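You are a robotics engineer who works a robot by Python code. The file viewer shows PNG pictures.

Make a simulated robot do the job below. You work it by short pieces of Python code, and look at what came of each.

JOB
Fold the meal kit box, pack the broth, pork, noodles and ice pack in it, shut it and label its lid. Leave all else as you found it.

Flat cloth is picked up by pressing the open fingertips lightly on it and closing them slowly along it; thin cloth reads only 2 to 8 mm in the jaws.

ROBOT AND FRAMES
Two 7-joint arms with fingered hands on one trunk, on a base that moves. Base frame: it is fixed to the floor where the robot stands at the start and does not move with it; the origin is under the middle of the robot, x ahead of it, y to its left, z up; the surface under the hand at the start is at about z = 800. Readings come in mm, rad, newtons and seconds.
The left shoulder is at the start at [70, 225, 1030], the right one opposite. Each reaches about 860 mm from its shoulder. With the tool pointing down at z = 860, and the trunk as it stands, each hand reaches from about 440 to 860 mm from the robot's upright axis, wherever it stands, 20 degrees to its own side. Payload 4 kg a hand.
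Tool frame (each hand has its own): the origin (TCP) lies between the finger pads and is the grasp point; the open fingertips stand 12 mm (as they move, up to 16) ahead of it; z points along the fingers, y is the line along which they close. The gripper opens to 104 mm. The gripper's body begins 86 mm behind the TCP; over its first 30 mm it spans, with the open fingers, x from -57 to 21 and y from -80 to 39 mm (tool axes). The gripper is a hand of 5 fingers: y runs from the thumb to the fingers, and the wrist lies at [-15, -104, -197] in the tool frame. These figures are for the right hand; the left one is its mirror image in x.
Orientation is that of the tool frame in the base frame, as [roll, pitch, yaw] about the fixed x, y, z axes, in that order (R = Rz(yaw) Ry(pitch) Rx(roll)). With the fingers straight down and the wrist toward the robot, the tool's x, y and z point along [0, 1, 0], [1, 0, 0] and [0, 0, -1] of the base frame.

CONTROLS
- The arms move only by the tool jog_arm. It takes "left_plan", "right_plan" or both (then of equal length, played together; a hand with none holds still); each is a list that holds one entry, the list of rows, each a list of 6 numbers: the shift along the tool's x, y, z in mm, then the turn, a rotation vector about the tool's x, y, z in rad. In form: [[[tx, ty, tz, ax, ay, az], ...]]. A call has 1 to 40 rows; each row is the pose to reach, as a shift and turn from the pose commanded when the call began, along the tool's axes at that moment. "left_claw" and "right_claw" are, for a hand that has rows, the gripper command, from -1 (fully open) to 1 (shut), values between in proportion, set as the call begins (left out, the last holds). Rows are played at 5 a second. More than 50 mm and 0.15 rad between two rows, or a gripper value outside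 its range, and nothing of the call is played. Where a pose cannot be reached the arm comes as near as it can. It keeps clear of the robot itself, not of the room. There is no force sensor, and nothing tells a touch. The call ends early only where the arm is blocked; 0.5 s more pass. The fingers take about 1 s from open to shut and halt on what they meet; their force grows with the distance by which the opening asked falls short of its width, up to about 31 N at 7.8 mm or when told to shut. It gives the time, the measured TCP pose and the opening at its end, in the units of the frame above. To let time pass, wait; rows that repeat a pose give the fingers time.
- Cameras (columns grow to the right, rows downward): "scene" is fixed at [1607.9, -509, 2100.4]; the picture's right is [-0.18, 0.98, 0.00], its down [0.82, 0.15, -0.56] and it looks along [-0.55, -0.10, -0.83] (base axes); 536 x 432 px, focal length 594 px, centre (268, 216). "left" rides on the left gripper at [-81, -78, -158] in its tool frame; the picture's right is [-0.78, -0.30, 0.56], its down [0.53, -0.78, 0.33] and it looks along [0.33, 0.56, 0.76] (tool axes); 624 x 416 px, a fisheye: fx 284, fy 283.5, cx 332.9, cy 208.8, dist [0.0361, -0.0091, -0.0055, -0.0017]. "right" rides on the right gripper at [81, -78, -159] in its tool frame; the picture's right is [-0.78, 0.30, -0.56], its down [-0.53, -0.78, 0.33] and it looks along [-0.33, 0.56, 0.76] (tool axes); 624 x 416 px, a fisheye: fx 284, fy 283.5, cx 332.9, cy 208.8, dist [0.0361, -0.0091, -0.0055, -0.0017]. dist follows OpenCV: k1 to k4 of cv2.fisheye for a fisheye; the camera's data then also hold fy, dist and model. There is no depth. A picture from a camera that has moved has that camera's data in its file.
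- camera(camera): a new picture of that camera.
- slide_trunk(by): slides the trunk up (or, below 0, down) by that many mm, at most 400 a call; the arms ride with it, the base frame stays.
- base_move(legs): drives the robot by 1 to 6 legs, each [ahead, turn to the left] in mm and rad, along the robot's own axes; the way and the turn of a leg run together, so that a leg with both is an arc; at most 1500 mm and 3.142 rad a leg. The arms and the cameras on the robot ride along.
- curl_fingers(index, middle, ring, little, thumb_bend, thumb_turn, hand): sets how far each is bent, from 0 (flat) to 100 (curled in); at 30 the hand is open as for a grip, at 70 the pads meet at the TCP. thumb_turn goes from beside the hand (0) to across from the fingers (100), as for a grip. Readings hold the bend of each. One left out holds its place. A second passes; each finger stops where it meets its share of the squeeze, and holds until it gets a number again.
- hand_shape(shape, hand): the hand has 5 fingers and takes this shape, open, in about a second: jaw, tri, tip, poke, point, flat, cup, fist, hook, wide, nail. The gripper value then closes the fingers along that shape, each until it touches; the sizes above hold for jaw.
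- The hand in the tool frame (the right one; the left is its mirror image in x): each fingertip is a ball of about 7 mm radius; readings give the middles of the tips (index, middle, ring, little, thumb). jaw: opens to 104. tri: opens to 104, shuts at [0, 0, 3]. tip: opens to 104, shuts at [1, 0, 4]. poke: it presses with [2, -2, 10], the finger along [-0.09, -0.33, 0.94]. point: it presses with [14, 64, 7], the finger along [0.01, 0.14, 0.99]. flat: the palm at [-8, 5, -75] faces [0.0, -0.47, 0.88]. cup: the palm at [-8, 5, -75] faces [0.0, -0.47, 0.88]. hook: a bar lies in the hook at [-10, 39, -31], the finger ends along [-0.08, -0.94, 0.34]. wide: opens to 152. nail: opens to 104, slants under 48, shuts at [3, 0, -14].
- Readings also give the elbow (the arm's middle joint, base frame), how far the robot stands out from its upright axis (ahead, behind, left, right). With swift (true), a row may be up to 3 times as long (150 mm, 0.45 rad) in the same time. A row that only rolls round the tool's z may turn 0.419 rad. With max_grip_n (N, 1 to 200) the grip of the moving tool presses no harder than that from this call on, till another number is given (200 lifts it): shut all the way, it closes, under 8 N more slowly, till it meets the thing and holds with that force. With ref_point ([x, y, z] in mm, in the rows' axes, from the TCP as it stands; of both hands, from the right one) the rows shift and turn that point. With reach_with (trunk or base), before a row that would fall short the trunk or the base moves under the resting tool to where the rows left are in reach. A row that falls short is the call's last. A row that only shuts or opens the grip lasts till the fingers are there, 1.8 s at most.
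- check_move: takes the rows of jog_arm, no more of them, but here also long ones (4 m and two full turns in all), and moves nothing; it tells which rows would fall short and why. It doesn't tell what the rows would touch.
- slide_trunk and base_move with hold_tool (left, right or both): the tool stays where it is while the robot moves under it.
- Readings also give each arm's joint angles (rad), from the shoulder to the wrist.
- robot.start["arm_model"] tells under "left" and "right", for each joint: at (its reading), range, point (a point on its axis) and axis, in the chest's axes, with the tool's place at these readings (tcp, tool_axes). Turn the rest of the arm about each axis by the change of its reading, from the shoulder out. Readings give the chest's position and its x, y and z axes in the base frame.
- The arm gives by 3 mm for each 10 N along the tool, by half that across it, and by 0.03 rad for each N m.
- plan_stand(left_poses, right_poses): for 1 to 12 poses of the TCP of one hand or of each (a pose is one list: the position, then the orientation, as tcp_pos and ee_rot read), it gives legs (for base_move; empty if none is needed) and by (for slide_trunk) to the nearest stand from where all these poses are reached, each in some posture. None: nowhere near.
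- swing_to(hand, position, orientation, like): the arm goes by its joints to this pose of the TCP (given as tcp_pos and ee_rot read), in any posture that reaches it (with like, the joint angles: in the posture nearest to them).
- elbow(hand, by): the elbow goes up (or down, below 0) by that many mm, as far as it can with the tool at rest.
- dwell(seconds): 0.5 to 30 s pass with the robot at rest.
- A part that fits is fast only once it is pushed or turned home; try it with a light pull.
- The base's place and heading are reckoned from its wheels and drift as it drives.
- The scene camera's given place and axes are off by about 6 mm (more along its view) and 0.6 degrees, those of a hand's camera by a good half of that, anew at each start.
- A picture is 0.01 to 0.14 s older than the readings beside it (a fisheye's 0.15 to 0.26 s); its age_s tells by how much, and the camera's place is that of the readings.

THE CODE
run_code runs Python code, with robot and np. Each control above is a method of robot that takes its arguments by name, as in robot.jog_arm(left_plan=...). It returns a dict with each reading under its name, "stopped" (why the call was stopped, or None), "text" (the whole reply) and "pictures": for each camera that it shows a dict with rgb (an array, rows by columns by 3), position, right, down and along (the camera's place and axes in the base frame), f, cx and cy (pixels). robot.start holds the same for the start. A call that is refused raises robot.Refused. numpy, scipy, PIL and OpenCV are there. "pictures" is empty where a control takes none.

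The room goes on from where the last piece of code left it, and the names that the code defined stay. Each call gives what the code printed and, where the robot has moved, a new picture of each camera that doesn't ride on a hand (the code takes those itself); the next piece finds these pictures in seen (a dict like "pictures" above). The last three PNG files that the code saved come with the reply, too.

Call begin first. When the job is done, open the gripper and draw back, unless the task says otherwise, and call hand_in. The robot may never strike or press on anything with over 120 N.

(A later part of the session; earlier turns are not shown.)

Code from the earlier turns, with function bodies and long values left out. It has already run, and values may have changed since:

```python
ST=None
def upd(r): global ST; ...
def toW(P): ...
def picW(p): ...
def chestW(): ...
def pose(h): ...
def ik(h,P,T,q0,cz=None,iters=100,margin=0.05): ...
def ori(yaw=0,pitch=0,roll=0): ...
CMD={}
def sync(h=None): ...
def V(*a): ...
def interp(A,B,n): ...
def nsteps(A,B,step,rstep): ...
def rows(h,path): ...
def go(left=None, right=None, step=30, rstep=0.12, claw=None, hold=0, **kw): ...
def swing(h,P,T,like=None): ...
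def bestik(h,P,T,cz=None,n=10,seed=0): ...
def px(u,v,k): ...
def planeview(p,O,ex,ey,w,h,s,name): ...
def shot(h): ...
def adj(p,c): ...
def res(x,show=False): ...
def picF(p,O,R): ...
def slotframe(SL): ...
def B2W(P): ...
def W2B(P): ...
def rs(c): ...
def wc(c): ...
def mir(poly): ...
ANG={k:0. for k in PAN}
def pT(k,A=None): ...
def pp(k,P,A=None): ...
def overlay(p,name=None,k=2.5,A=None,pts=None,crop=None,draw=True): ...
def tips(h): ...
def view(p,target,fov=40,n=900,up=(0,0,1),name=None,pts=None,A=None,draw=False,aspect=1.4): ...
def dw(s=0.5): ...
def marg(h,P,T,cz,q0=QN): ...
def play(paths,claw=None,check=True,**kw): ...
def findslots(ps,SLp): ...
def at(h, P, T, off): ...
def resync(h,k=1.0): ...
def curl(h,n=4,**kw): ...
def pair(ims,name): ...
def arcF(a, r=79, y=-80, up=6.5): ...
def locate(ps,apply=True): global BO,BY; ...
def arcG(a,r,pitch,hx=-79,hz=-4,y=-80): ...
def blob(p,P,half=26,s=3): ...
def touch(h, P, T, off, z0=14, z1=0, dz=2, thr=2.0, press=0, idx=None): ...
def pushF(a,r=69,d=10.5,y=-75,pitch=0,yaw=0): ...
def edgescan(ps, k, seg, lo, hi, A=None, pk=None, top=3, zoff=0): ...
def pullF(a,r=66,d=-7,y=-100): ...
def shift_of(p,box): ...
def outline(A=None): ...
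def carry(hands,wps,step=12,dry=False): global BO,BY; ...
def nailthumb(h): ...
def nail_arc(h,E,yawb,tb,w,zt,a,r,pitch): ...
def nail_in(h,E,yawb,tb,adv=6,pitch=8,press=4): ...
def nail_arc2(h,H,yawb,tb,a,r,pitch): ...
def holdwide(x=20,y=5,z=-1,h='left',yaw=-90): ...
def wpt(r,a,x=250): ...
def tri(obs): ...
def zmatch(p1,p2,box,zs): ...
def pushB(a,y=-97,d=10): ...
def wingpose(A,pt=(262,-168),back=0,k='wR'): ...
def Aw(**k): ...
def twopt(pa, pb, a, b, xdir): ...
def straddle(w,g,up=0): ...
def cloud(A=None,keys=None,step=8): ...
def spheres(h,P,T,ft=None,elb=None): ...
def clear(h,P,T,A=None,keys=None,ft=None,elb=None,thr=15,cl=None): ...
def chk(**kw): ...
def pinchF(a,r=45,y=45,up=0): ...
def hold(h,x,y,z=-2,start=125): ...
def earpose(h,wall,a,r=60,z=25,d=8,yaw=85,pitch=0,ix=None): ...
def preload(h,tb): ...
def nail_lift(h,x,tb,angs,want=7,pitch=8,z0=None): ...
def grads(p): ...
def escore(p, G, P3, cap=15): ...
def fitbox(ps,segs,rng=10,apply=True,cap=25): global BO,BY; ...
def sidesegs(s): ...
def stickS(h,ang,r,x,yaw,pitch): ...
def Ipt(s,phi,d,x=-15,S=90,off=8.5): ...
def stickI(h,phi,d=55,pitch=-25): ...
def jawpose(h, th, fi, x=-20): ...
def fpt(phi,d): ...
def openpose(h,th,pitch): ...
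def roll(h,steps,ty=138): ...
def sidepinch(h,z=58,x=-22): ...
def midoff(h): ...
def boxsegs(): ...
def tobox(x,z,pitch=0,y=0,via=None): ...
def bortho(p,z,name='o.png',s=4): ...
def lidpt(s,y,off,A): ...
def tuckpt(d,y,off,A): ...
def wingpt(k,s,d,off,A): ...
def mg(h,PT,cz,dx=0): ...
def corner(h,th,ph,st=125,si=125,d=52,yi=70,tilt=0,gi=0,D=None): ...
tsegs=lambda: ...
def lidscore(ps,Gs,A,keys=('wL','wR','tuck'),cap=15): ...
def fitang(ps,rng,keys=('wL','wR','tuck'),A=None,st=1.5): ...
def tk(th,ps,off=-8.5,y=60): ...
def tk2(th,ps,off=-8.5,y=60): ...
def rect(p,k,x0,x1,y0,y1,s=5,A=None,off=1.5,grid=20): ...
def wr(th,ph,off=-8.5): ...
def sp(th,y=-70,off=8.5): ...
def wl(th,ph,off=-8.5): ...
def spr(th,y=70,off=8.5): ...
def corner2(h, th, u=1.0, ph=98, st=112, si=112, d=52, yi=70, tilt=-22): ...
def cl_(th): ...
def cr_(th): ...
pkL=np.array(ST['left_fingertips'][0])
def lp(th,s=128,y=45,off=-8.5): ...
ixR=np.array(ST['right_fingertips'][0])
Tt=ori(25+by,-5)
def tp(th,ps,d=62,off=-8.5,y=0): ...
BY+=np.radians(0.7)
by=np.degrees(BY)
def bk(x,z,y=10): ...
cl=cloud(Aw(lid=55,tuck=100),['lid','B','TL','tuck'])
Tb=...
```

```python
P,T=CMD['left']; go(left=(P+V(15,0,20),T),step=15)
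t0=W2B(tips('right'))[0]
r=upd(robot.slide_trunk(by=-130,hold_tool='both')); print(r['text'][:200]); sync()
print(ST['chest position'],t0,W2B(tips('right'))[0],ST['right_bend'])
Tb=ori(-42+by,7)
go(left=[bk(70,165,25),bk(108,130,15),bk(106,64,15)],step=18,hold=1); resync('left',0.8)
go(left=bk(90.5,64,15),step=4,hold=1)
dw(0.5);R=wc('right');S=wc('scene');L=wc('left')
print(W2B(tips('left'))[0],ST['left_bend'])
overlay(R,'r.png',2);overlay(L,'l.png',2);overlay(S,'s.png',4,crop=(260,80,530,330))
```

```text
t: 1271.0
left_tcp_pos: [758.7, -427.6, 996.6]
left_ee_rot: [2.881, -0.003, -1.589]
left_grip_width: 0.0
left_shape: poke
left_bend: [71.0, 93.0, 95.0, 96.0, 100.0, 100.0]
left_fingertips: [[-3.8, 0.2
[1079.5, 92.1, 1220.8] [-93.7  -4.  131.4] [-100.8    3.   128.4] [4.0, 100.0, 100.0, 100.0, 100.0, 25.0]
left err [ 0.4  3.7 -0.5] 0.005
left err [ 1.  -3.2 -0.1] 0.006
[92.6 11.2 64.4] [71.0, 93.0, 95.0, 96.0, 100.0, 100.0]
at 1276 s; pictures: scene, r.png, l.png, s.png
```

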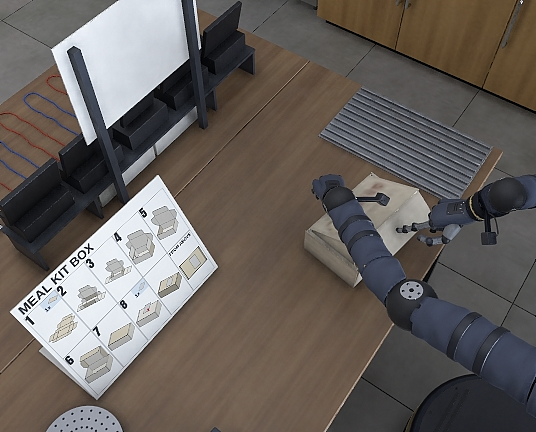

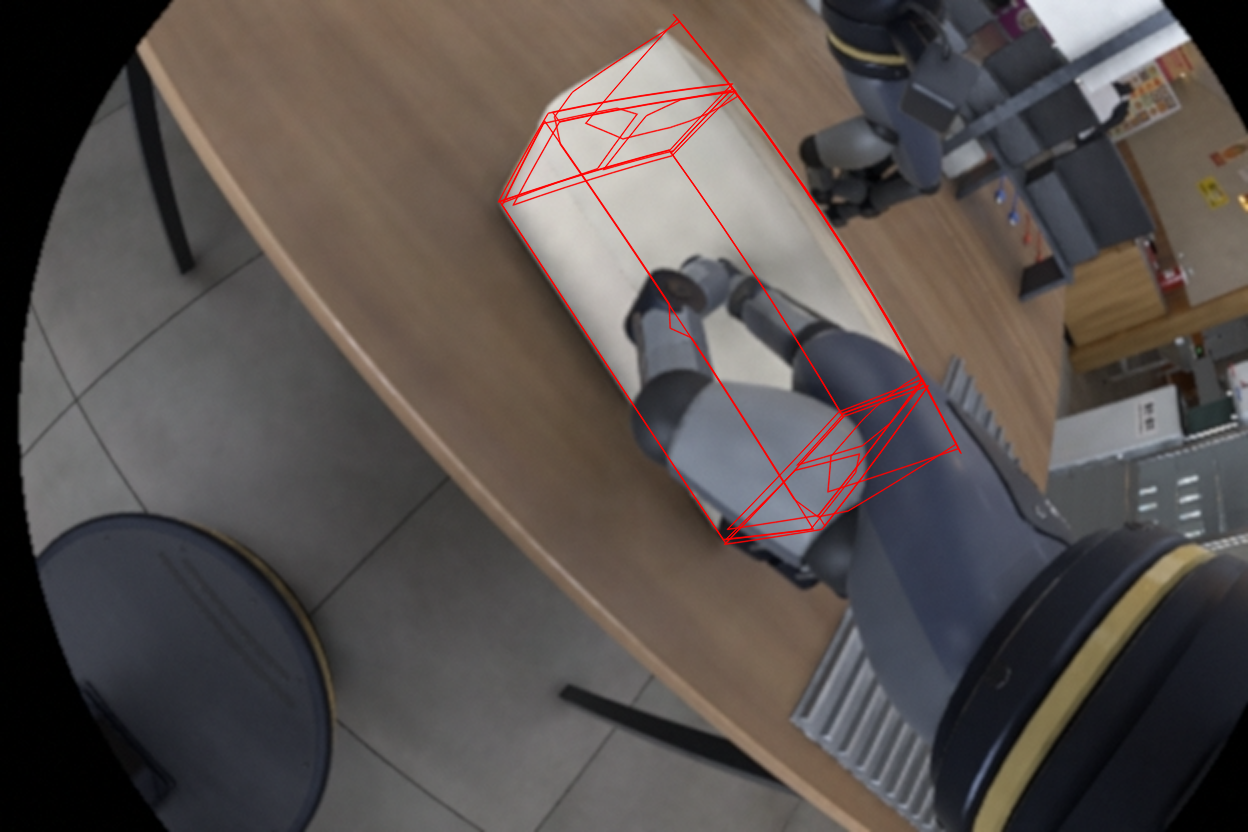

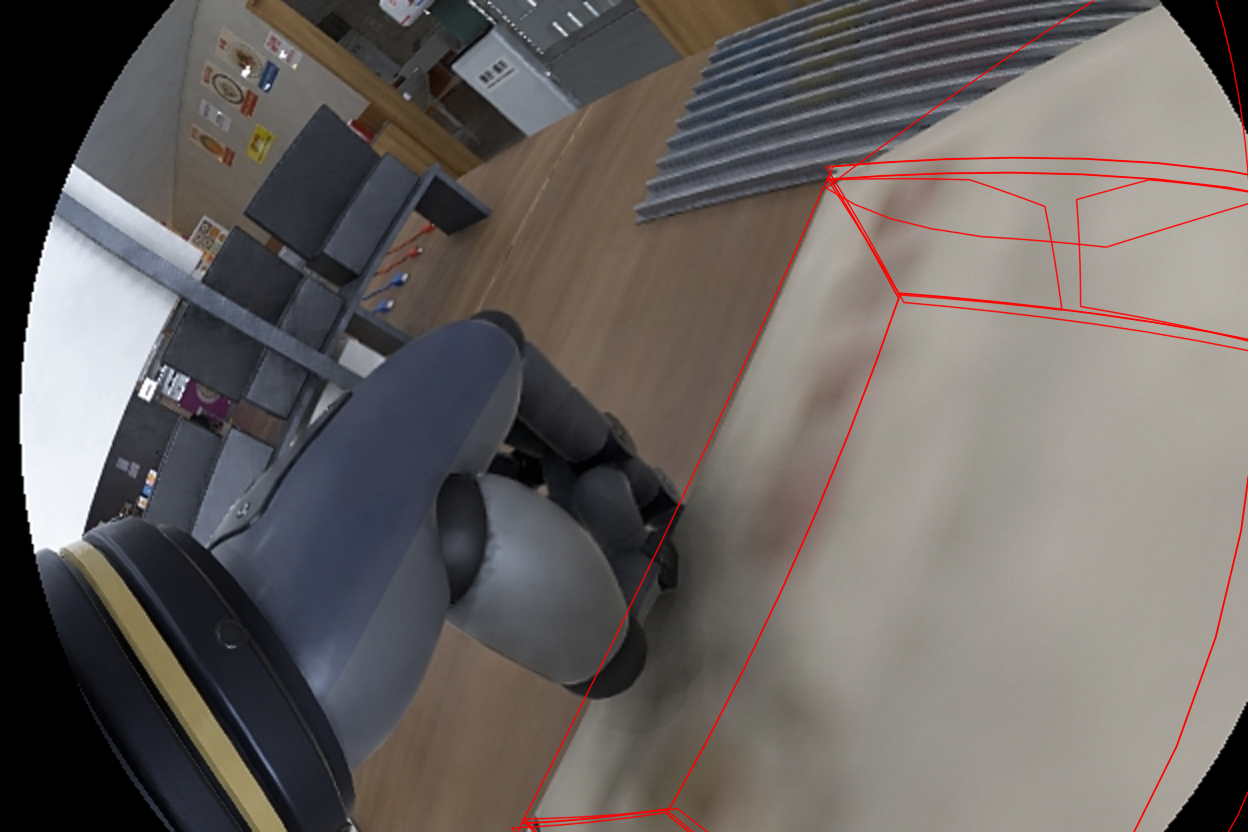

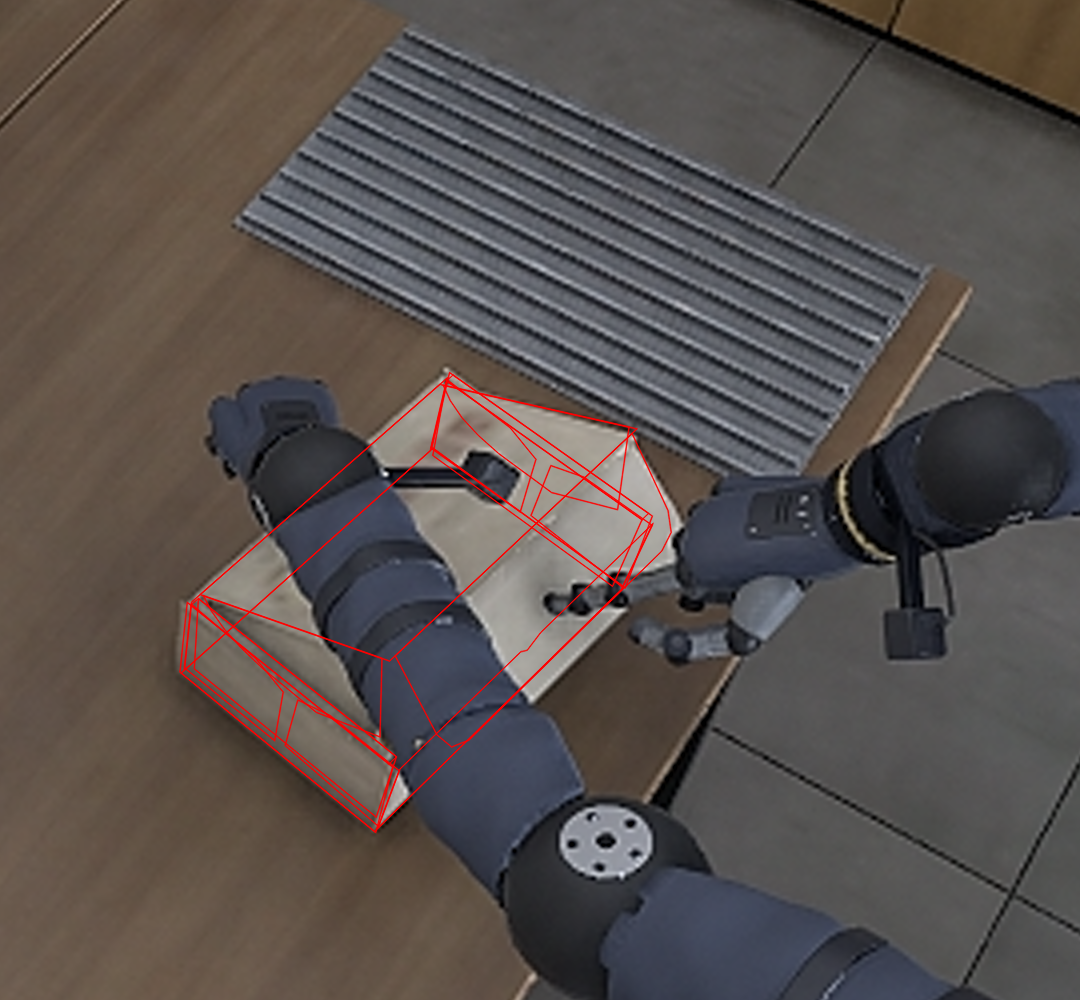

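```python
for ps in ([R],[S],[R,S]): f=fitang(ps,{'lid':(55,74),'tuck':(55,85)},keys=('tuck',),st=1.5)
ANG.update(f)
overlay(R,'r.png',2);overlay(S,'s.png',6,crop=(290,150,460,310),draw=False)
print(W2B(tips('right'))[0],W2B(tuckpt(76,0,0,ANG)),W2B(tuckpt(0,0,0,ANG)),ST['right_bend'],W2B(toW(ST['left_elbow'])),ST['left_joint angles'])
print(clear('left',*pose('left'),keys=['lid','tuck','TL'],elb=toW(ST['left_elbow']),thr=80))
```

```text
['lid', 'tuck'] [(5.6, [68.5, 56.5]), (5.6, [68.5, 55.0]), (5.5, [68.5, 58.0]), (5.3, [65.5, 65.5])]
['lid', 'tuck'] [(8.5, [62.5, 65.5]), (8.5, [61.0, 67.0]), (8.5, [62.5, 67.0]), (8.5, [61.0, 65.5])]
['lid', 'tuck'] [(6.5, [64.0, 68.5]), (6.4, [64.0, 67.0]), (6.3, [64.0, 70.0]), (6.3, [62.5, 70.0])]
[-97.2   3.1 130.6] [-119.6    0.   100.7] [-63.6  -0.  152. ] [0.0, 100.0, 100.0, 100.0, 100.0, 25.0] [-264.1  240.2  326.9] [1.297, -0.051, -1.6, 0.572, 1.714, -0.593, -0.405]
{('f0', 'lid'): 5, ('f1', 'lid'): 26, ('f2', 'lid'): 36, ('f3', 'lid'): 44, ('f3', 'TL'): 79, ('f4', 'lid'): 17, ('palm', 'lid'): 53, ('wrist', 'lid'): 64, ('wrist', 'tuck'): 76, ('cam', 'lid'): 48, ('cam', 'tuck'): 48, ('fore', 'lid'): 69, ('fore', 'tuck'): 69}
at 1276 s; pictures: r.png, s.png
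```

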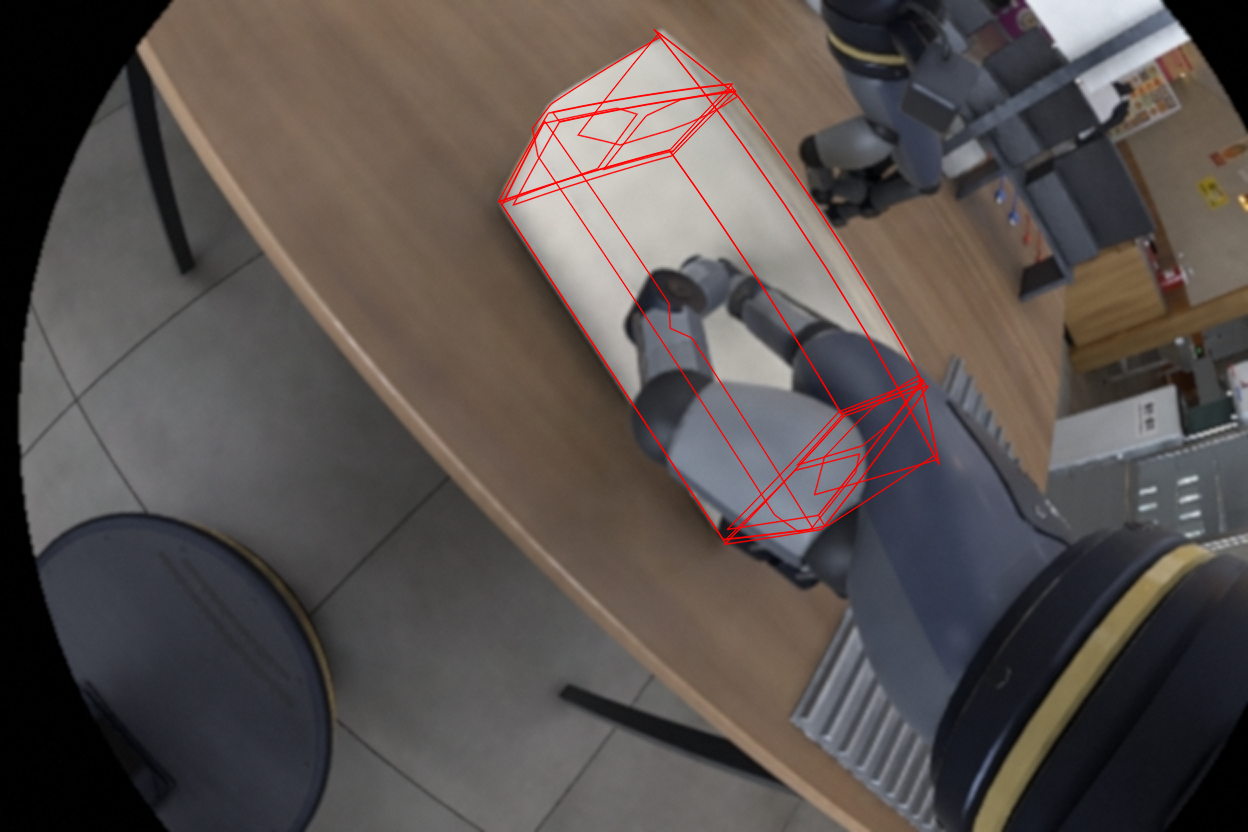

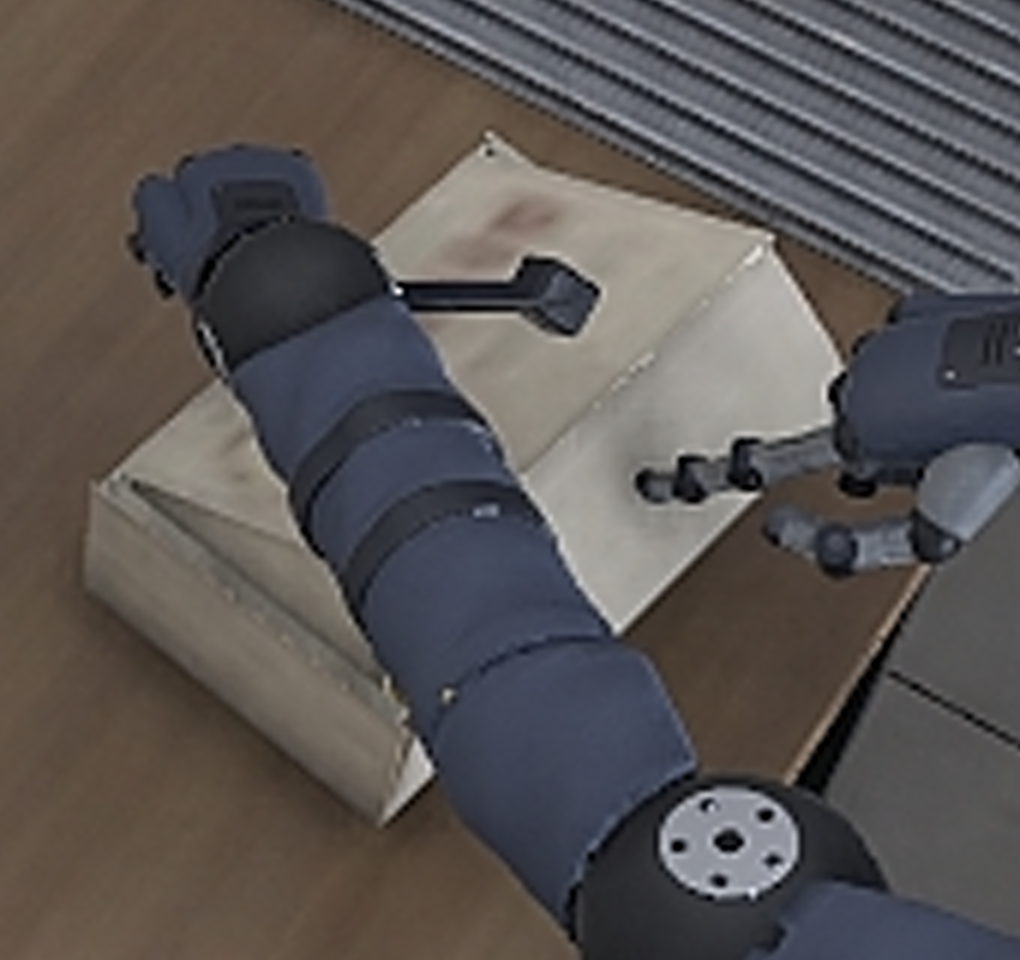

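```python
def rf(x,z,T=None,y=0): return at('right',B2W([x,y,z]),T if T is not None else Tt,ixR)
go(right=[rf(-110,140),rf(-135,155)],step=6,hold=1)
Tt=ori(28+by,30)
go(right=rf(-150,150),step=15,hold=2); dw(1.0)
R=wc('right');S=wc('scene');L=wc('left')
for ps in ([R],[S],[R,S]): f=fitang(ps,{'lid':(40,68),'tuck':(52,72)},keys=('tuck',),st=1.5)
ANG.update(f)
overlay(R,'r.png',2);overlay(S,'s.png',6,crop=(290,150,460,310))
print(W2B(tips('right'))[0],W2B(tuckpt(76,0,0,ANG)),W2B(tuckpt(0,0,0,ANG)),ST['right_bend'])
```

```text
right err [-2.1  0.9 -2.1] 0.007
['lid', 'tuck'] [(7.6, [59.5, 65.5]), (7.4, [61.0, 59.5]), (7.2, [58.0, 71.5]), (6.8, [59.5, 64.0])]
['lid', 'tuck'] [(9.9, [58.0, 62.5]), (9.9, [58.0, 61.0]), (9.8, [58.0, 64.0]), (9.8, [59.5, 64.0])]
['lid', 'tuck'] [(8.7, [59.5, 65.5]), (8.3, [59.5, 64.0]), (8.1, [59.5, 67.0]), (7.3, [59.5, 68.5])]
[-152.     1.4  147.2] [-119.8   -0.   119.6] [-57.6   0.  163.2] [0.0, 100.0, 100.0, 100.0, 100.0, 25.0]
at 1282 s; pictures: scene, r.png, s.png
```

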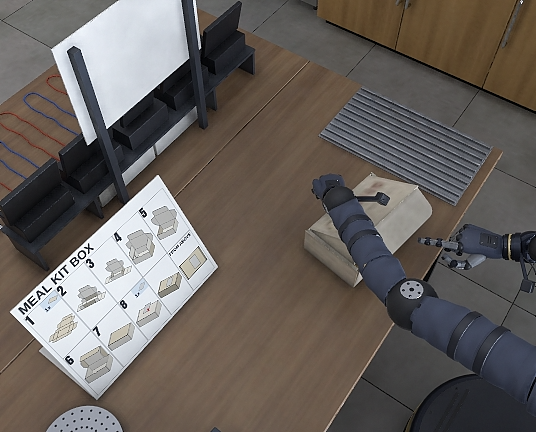

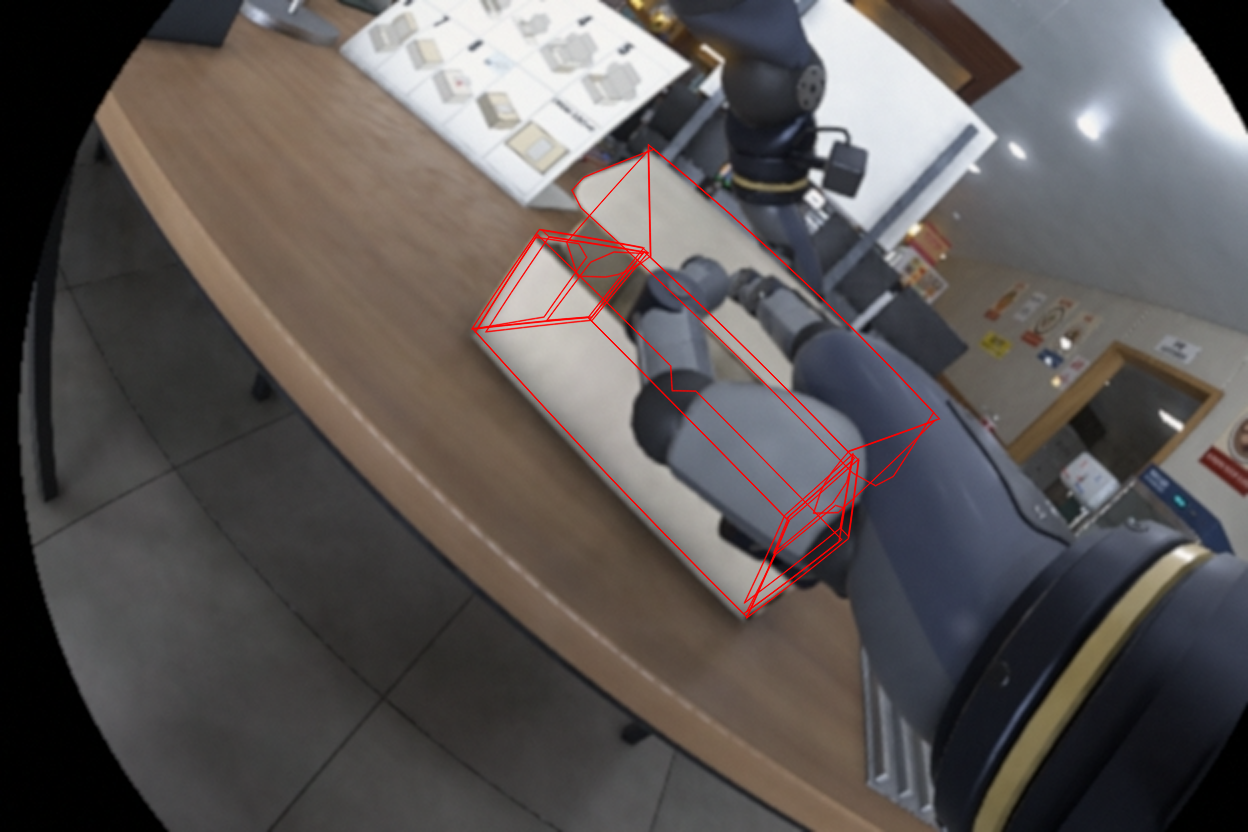

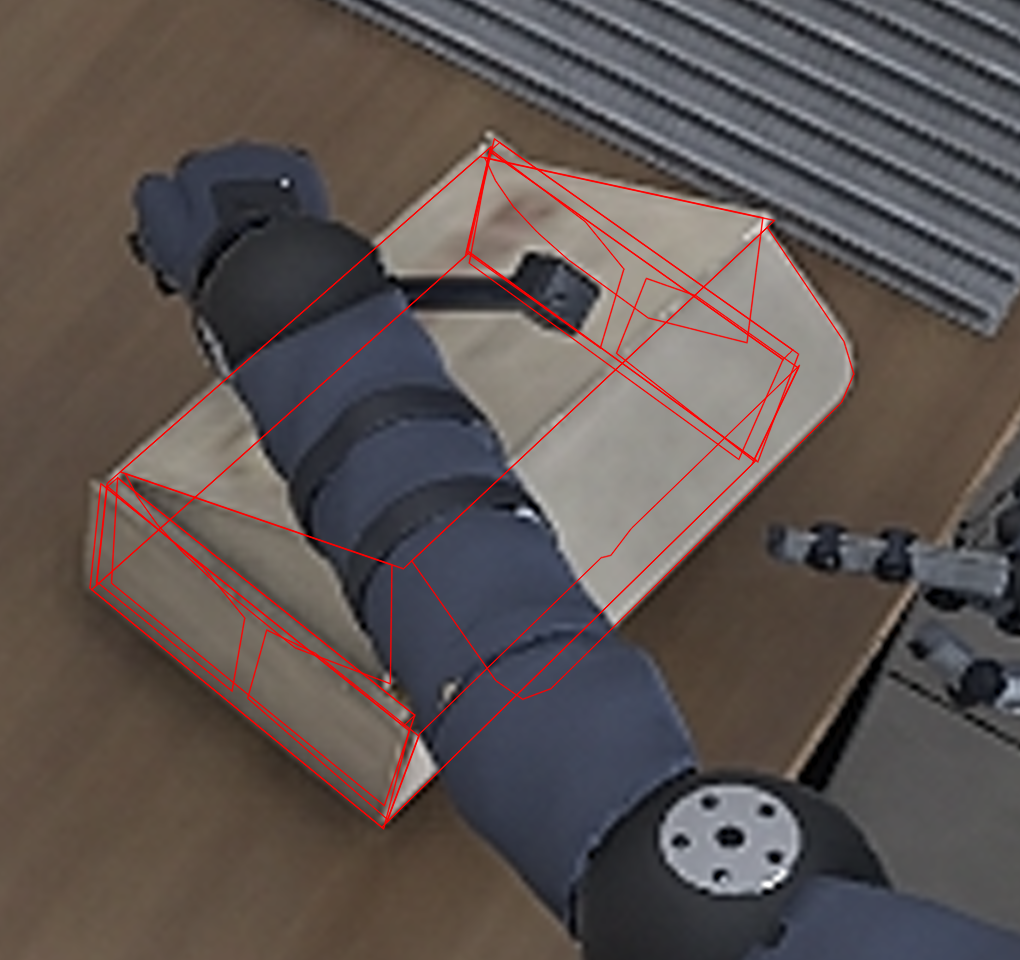

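```python
go(right=tp(59.5,65,66,-16),step=10,hold=1); resync('right',0.8)
go(right=[tp(59.5,65,66),tp(58,75,65),tp(56.5,87,64)],step=4,hold=2); dw(0.5)
R=wc('right');S=wc('scene')
print(W2B(tips('right'))[0],W2B(tp(56.5,87,64)[0]+Tt@ixR),ST['right_bend'],W2B(tips('left'))[0])
for ps in ([R],[S],[R,S]): f=fitang(ps,{'lid':(52,68),'tuck':(65,95)},keys=('tuck',),st=1.5)
ANG.update(f)
overlay(R,'r.png',2);overlay(S,'s.png',6,crop=(290,150,460,310))
print(W2B(tuckpt(76,0,0,ANG)),W2B(tuckpt(0,0,0,ANG)))
```

```text
[-99.7   0.8 134.9] [-98.   0. 124.] [0.0, 100.0, 100.0, 100.0, 100.0, 25.0] [92.7 11.1 64. ]
['lid', 'tuck'] [(6.0, [59.5, 72.5]), (5.9, [59.5, 74.0]), (5.9, [61.0, 66.5]), (5.8, [58.0, 80.0])]
['lid', 'tuck'] [(9.1, [61.0, 65.0]), (9.1, [61.0, 66.5]), (9.0, [59.5, 65.0]), (8.8, [61.0, 68.0])]
['lid', 'tuck'] [(7.5, [61.0, 66.5]), (7.1, [61.0, 68.0]), (6.8, [61.0, 65.0]), (6.7, [61.0, 69.5])]
[-120.    -0.   113.3] [-59.7   0.  159.5]
at 1286 s; pictures: scene, r.png, s.png
```

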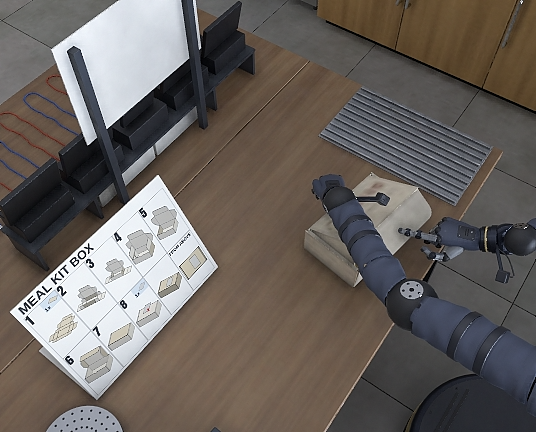

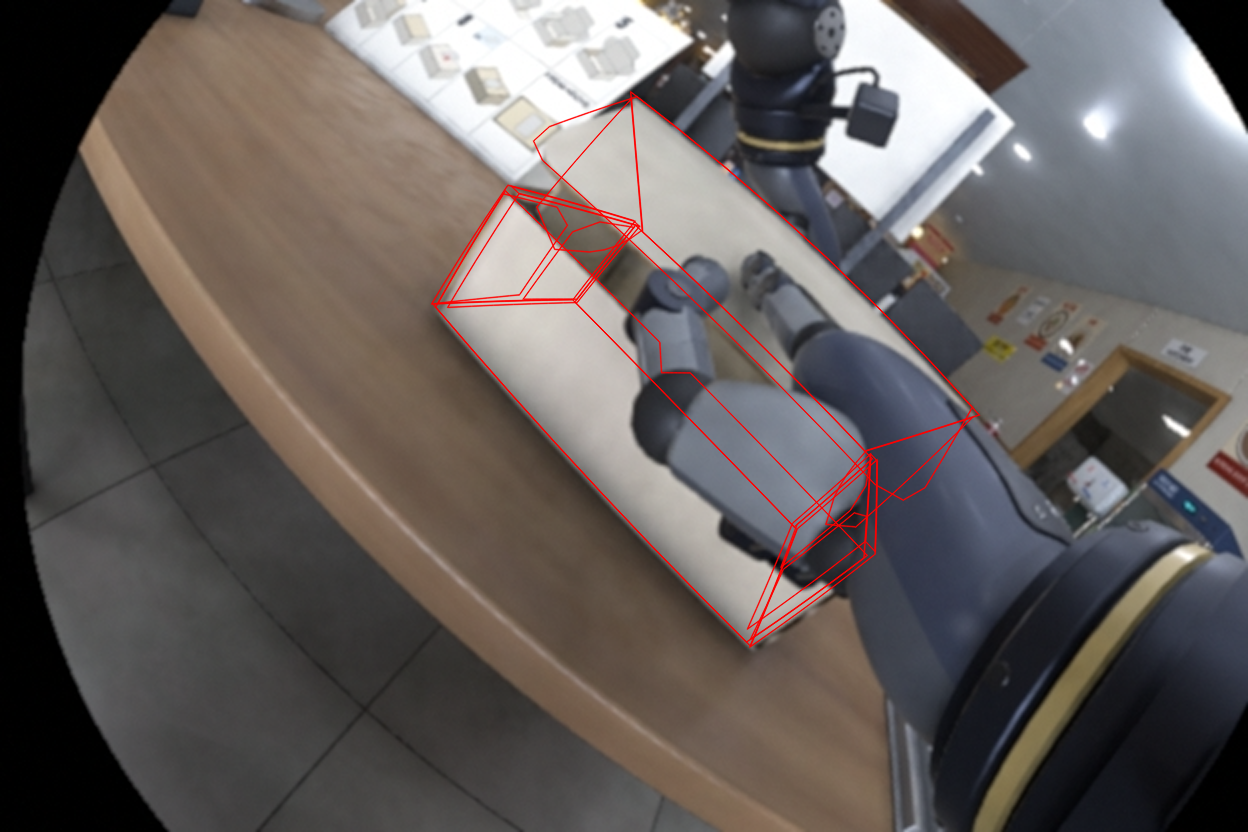

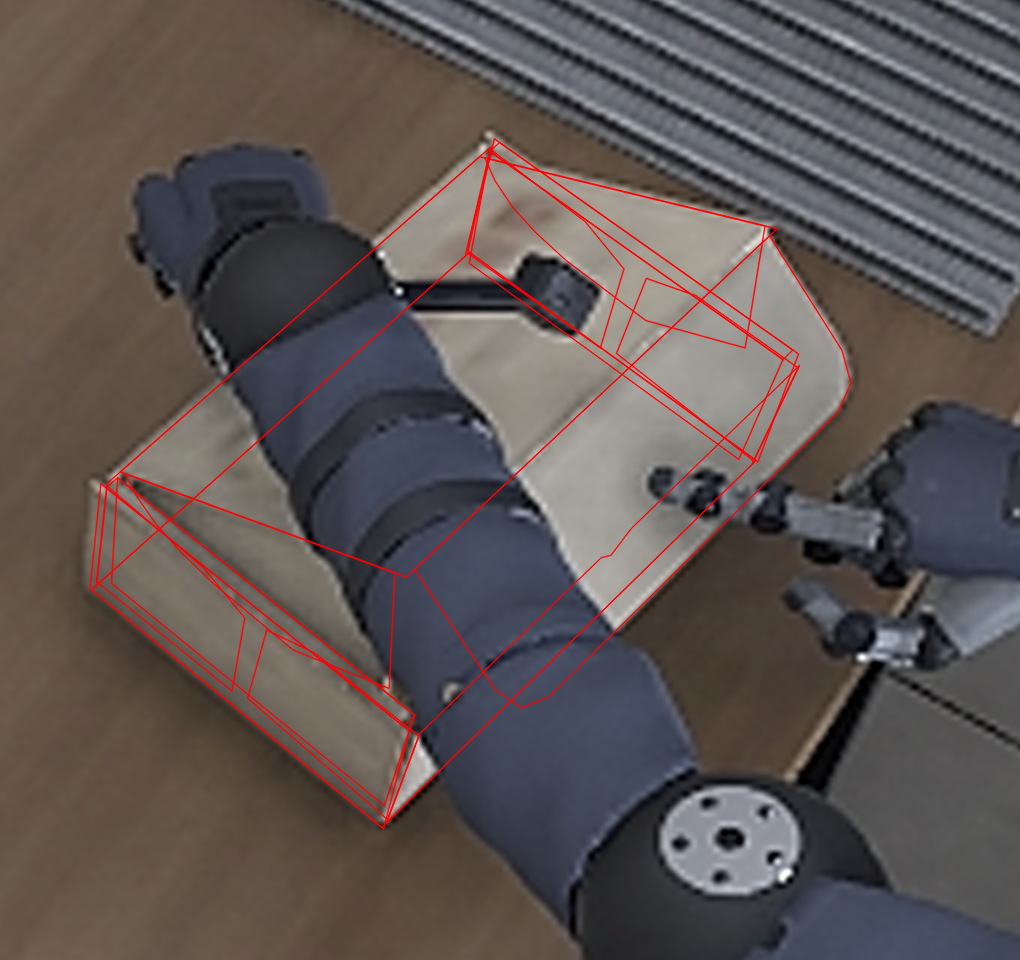

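```python
go(right=[rf(-125,142),rf(-175,165,y=-30)],step=12)
upd(robot.hand_shape(shape='poke',hand='right')); dw(1.5)
pk=np.array(ST['right_fingertips'][0]); print(pk,ST['right_bend'])
Tq=ori(22+by,52)
def rq(x,z,y=0): return at('right',B2W([x,y,z]),Tq,pk)
def tq(th,ps,d,off=-8.5): return at('right',tuckpt(d,0,off,Aw(lid=th,tuck=ps)),Tq,pk)
print([mg('right',rq(*p),1220) for p in ((-140,150),(-80,120),(-82,92))],clear('right',*rq(-82,94),A=Aw(lid=67,tuck=105),keys=['F','tuck'],thr=25),clear('right',*tq(60,65,66),A=Aw(lid=60,tuck=65),keys=['F','tuck'],thr=25))
go(right=rq(-140,150),step=20,hold=2); resync('right',0.8); dw(0.5)
R=wc('right');S=wc('scene')
for ps in ([R],[S],[R,S]): f=fitang(ps,{'lid':(52,68),'tuck':(55,72)},keys=('tuck',),st=1.5)
ANG.update(f)
overlay(R,'r.png',2)
```

```text
[2.4 0.4 3. ] [71.0, 93.0, 95.0, 96.0, 100.0, 100.0]
[0.25, 0.47, 0.54] {('f0', 'F'): 9, ('f0', 'tuck'): 0} {('f0', 'tuck'): 0}
['lid', 'tuck'] [(9.9, [67.0, 64.0]), (9.5, [67.0, 65.5]), (9.5, [67.0, 62.5]), (8.4, [64.0, 55.0])]
['lid', 'tuck'] [(9.3, [59.5, 62.5]), (9.2, [61.0, 65.5]), (9.2, [59.5, 61.0]), (9.2, [61.0, 64.0])]
['lid', 'tuck'] [(8.3, [61.0, 67.0]), (8.3, [61.0, 68.5]), (7.8, [61.0, 70.0]), (7.4, [61.0, 65.5])]
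at 1293 s; pictures: scene, r.png
```

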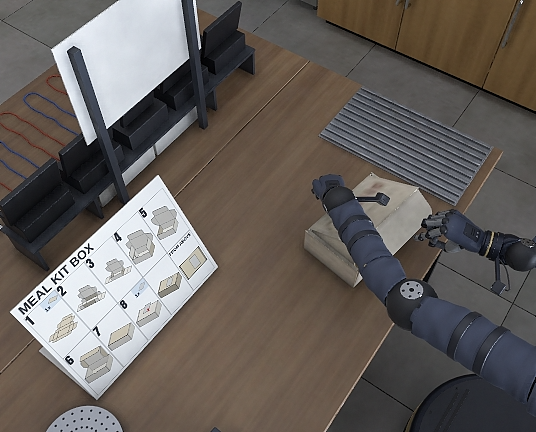

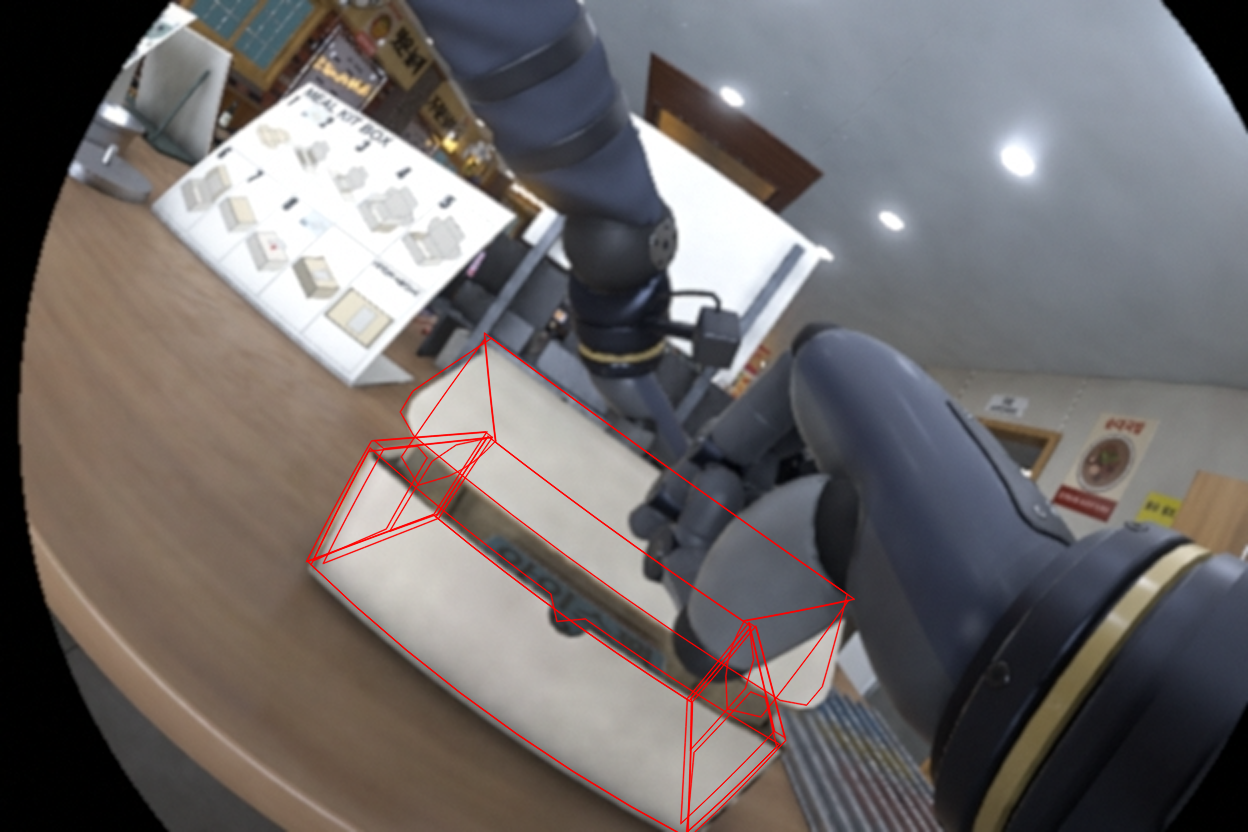

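```python
ANG.update(lid=61,tuck=66)
print([W2B(tq(*a)[0]+Tq@pk).round(1).tolist() for a in ((61,66,66),(59,78,64),(57.5,90,62),(56.5,104,60))])
go(right=tq(61,66,66,-14),step=8,hold=1)
go(right=[tq(61,66,66),tq(59,78,64),tq(57.5,90,62)],step=4,hold=2); dw(0.5)
R=wc('right');S=wc('scene')
print(W2B(tips('right'))[0],ST['right_bend'],W2B(tips('left'))[0])
for ps in ([R],[S],[R,S]): f=fitang(ps,{'lid':(52,68),'tuck':(65,95)},keys=('tuck',),st=1.5)
ANG.update(f)
overlay(R,'r.png',2);overlay(S,'s.png',6,crop=(290,150,460,310))
print(W2B(tuckpt(76,0,0,ANG)),W2B(tuckpt(0,0,0,ANG)))
```

```text
[[-117.5, -0.0, 126.6], [-106.7, 0.0, 123.4], [-95.1, -0.0, 120.3], [-81.1, -0.0, 116.7]]
[-95.8   1.2 120.7] [71.0, 93.0, 95.0, 96.0, 100.0, 100.0] [92.4 11.3 64. ]
['lid', 'tuck'] [(9.9, [65.5, 77.0]), (9.8, [65.5, 78.5]), (9.8, [65.5, 80.0]), (9.7, [61.0, 90.5])]
['lid', 'tuck'] [(7.7, [59.5, 81.5]), (7.6, [61.0, 81.5]), (7.6, [59.5, 80.0]), (7.5, [61.0, 83.0])]
['lid', 'tuck'] [(7.3, [61.0, 89.0]), (7.2, [61.0, 90.5]), (7.2, [65.5, 77.0]), (7.1, [61.0, 87.5])]
[-97.7  -0.   93.7] [-59.7   0.  159.5]
at 1297 s; pictures: scene, r.png, s.png
```

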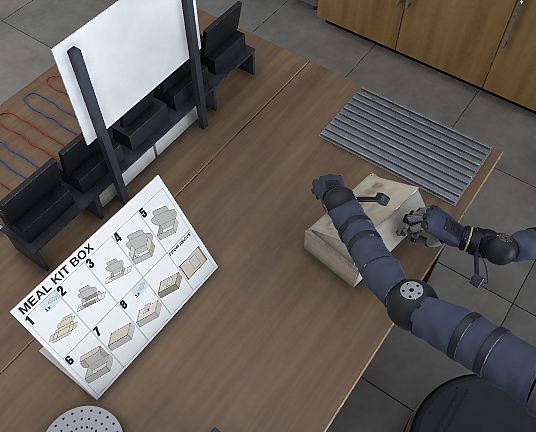

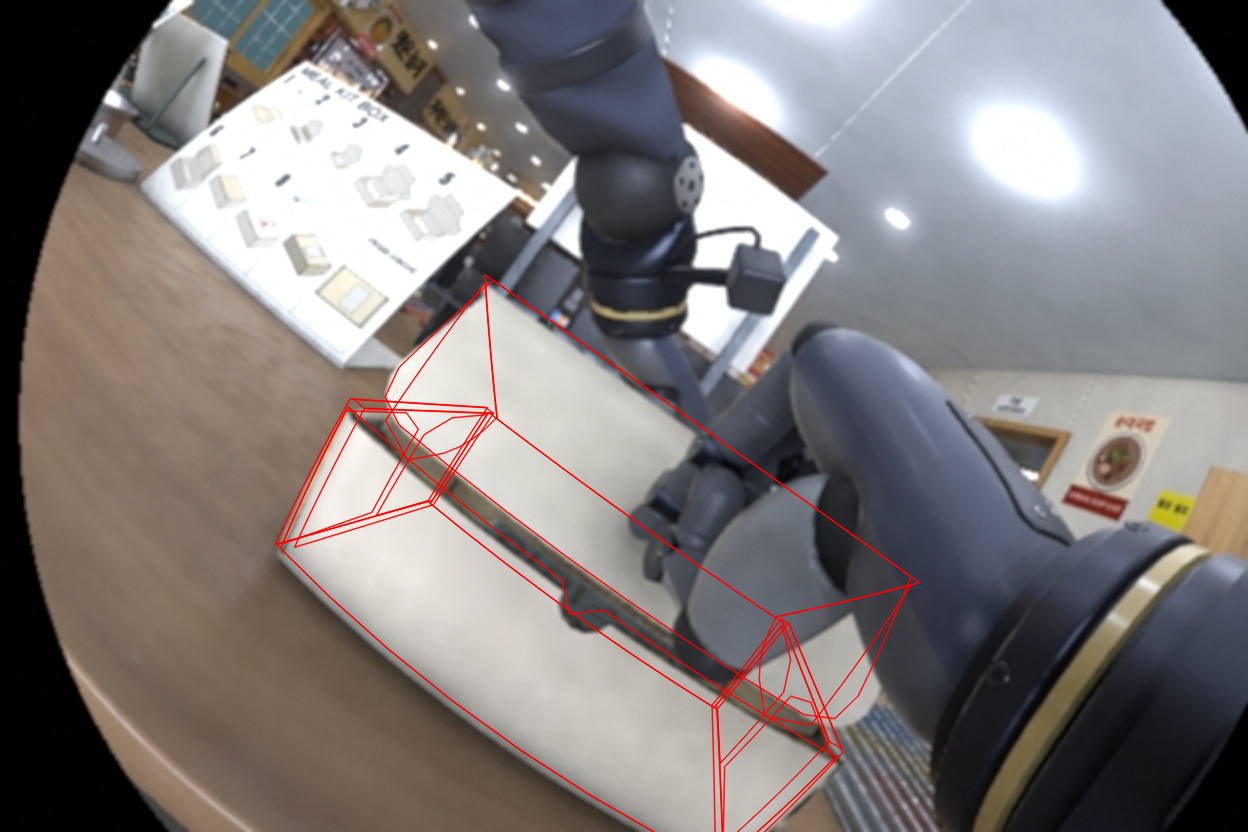

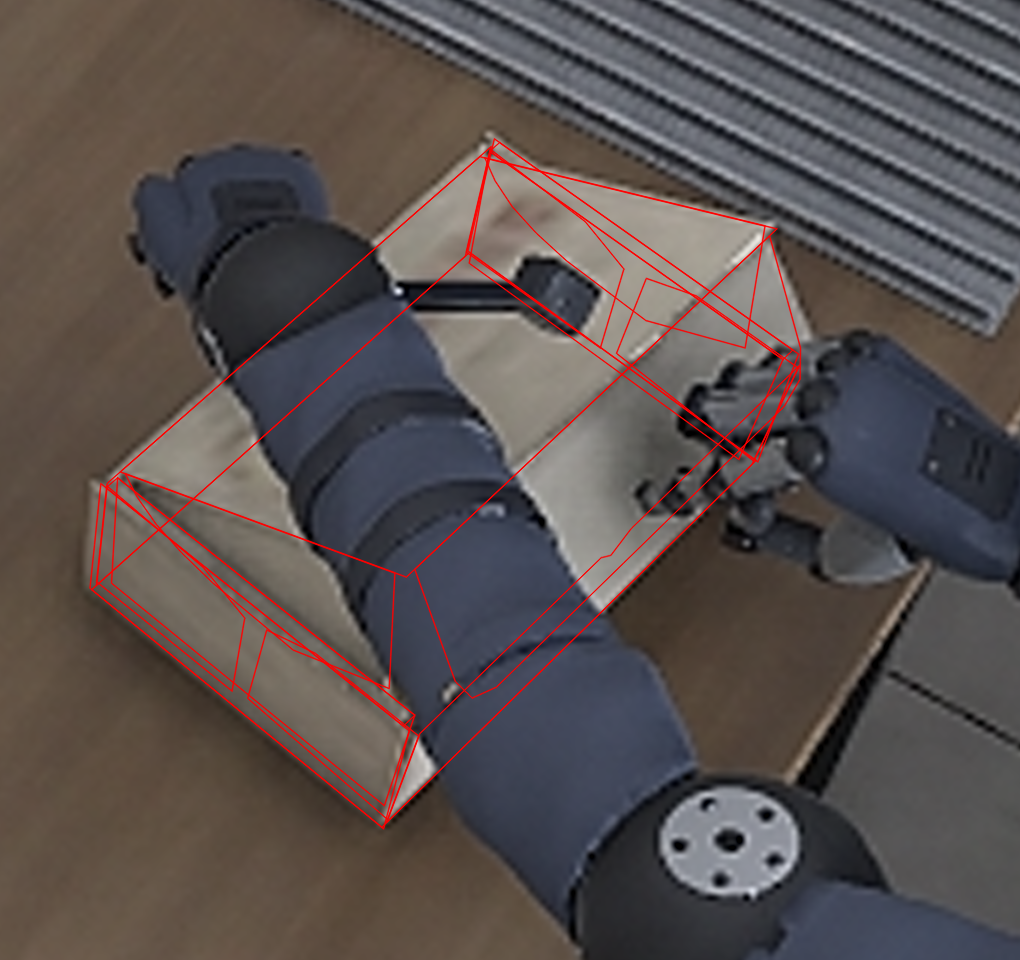

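```python
go(right=[rq(-89,122.5),rq(-82,124)],step=3,hold=2); dw(0.5)
R=wc('right');S=wc('scene')
print(W2B(tips('right'))[0],ST['right_bend'],W2B(tips('left'))[0])
def psi_from_finger(th,h='right'):
    f=W2B(tips(h))[0]; H=W2B(tuckpt(0,0,0,Aw(lid=th))); v=f-H; r=np.hypot(v[0],v[2]); a=np.degrees(np.arctan2(-v[0],v[2]))+np.degrees(np.arcsin(8.5/r)); return round(a-th,1),round(r,1)
for ps in ([R],[S]): f=fitang(ps,{'lid':(52,68),'tuck':(85,110)},keys=('tuck',),st=1.5)
print([(t,psi_from_finger(t)) for t in (57,59,61,63)])
ANG.update(lid=60,tuck=psi_from_finger(60)[0])
overlay(R,'r.png',3,crop=(120,110,480,416));overlay(R,'r2.png',3,crop=(120,110,480,416),draw=False);overlay(S,'s.png',6,crop=(290,150,460,310))
print(W2B(tuckpt(76,0,0,ANG)),W2B(tuckpt(0,0,0,ANG)))
```

```text
[-83.5   0.  126.2] [71.0, 93.0, 95.0, 96.0, 100.0, 100.0] [94.  12.8 65.8]
['lid', 'tuck'] [(9.4, [65.5, 103.0]), (9.4, [65.5, 104.5]), (9.2, [65.5, 101.5]), (9.0, [65.5, 106.0])]
['lid', 'tuck'] [(7.2, [56.5, 95.5]), (7.2, [65.5, 88.0]), (7.1, [65.5, 86.5]), (7.1, [64.0, 86.5])]
[(57, (np.float64(97.8), np.float64(52.2))), (59, (np.float64(96.7), np.float64(46.6))), (61, (np.float64(95.5), np.float64(40.9))), (63, (np.float64(94.2), np.float64(35.3)))]
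[-89.1  -0.   92.5] [-58.3   0.  162. ]
at 1300 s; pictures: scene, r.png, r2.png, s.png
```

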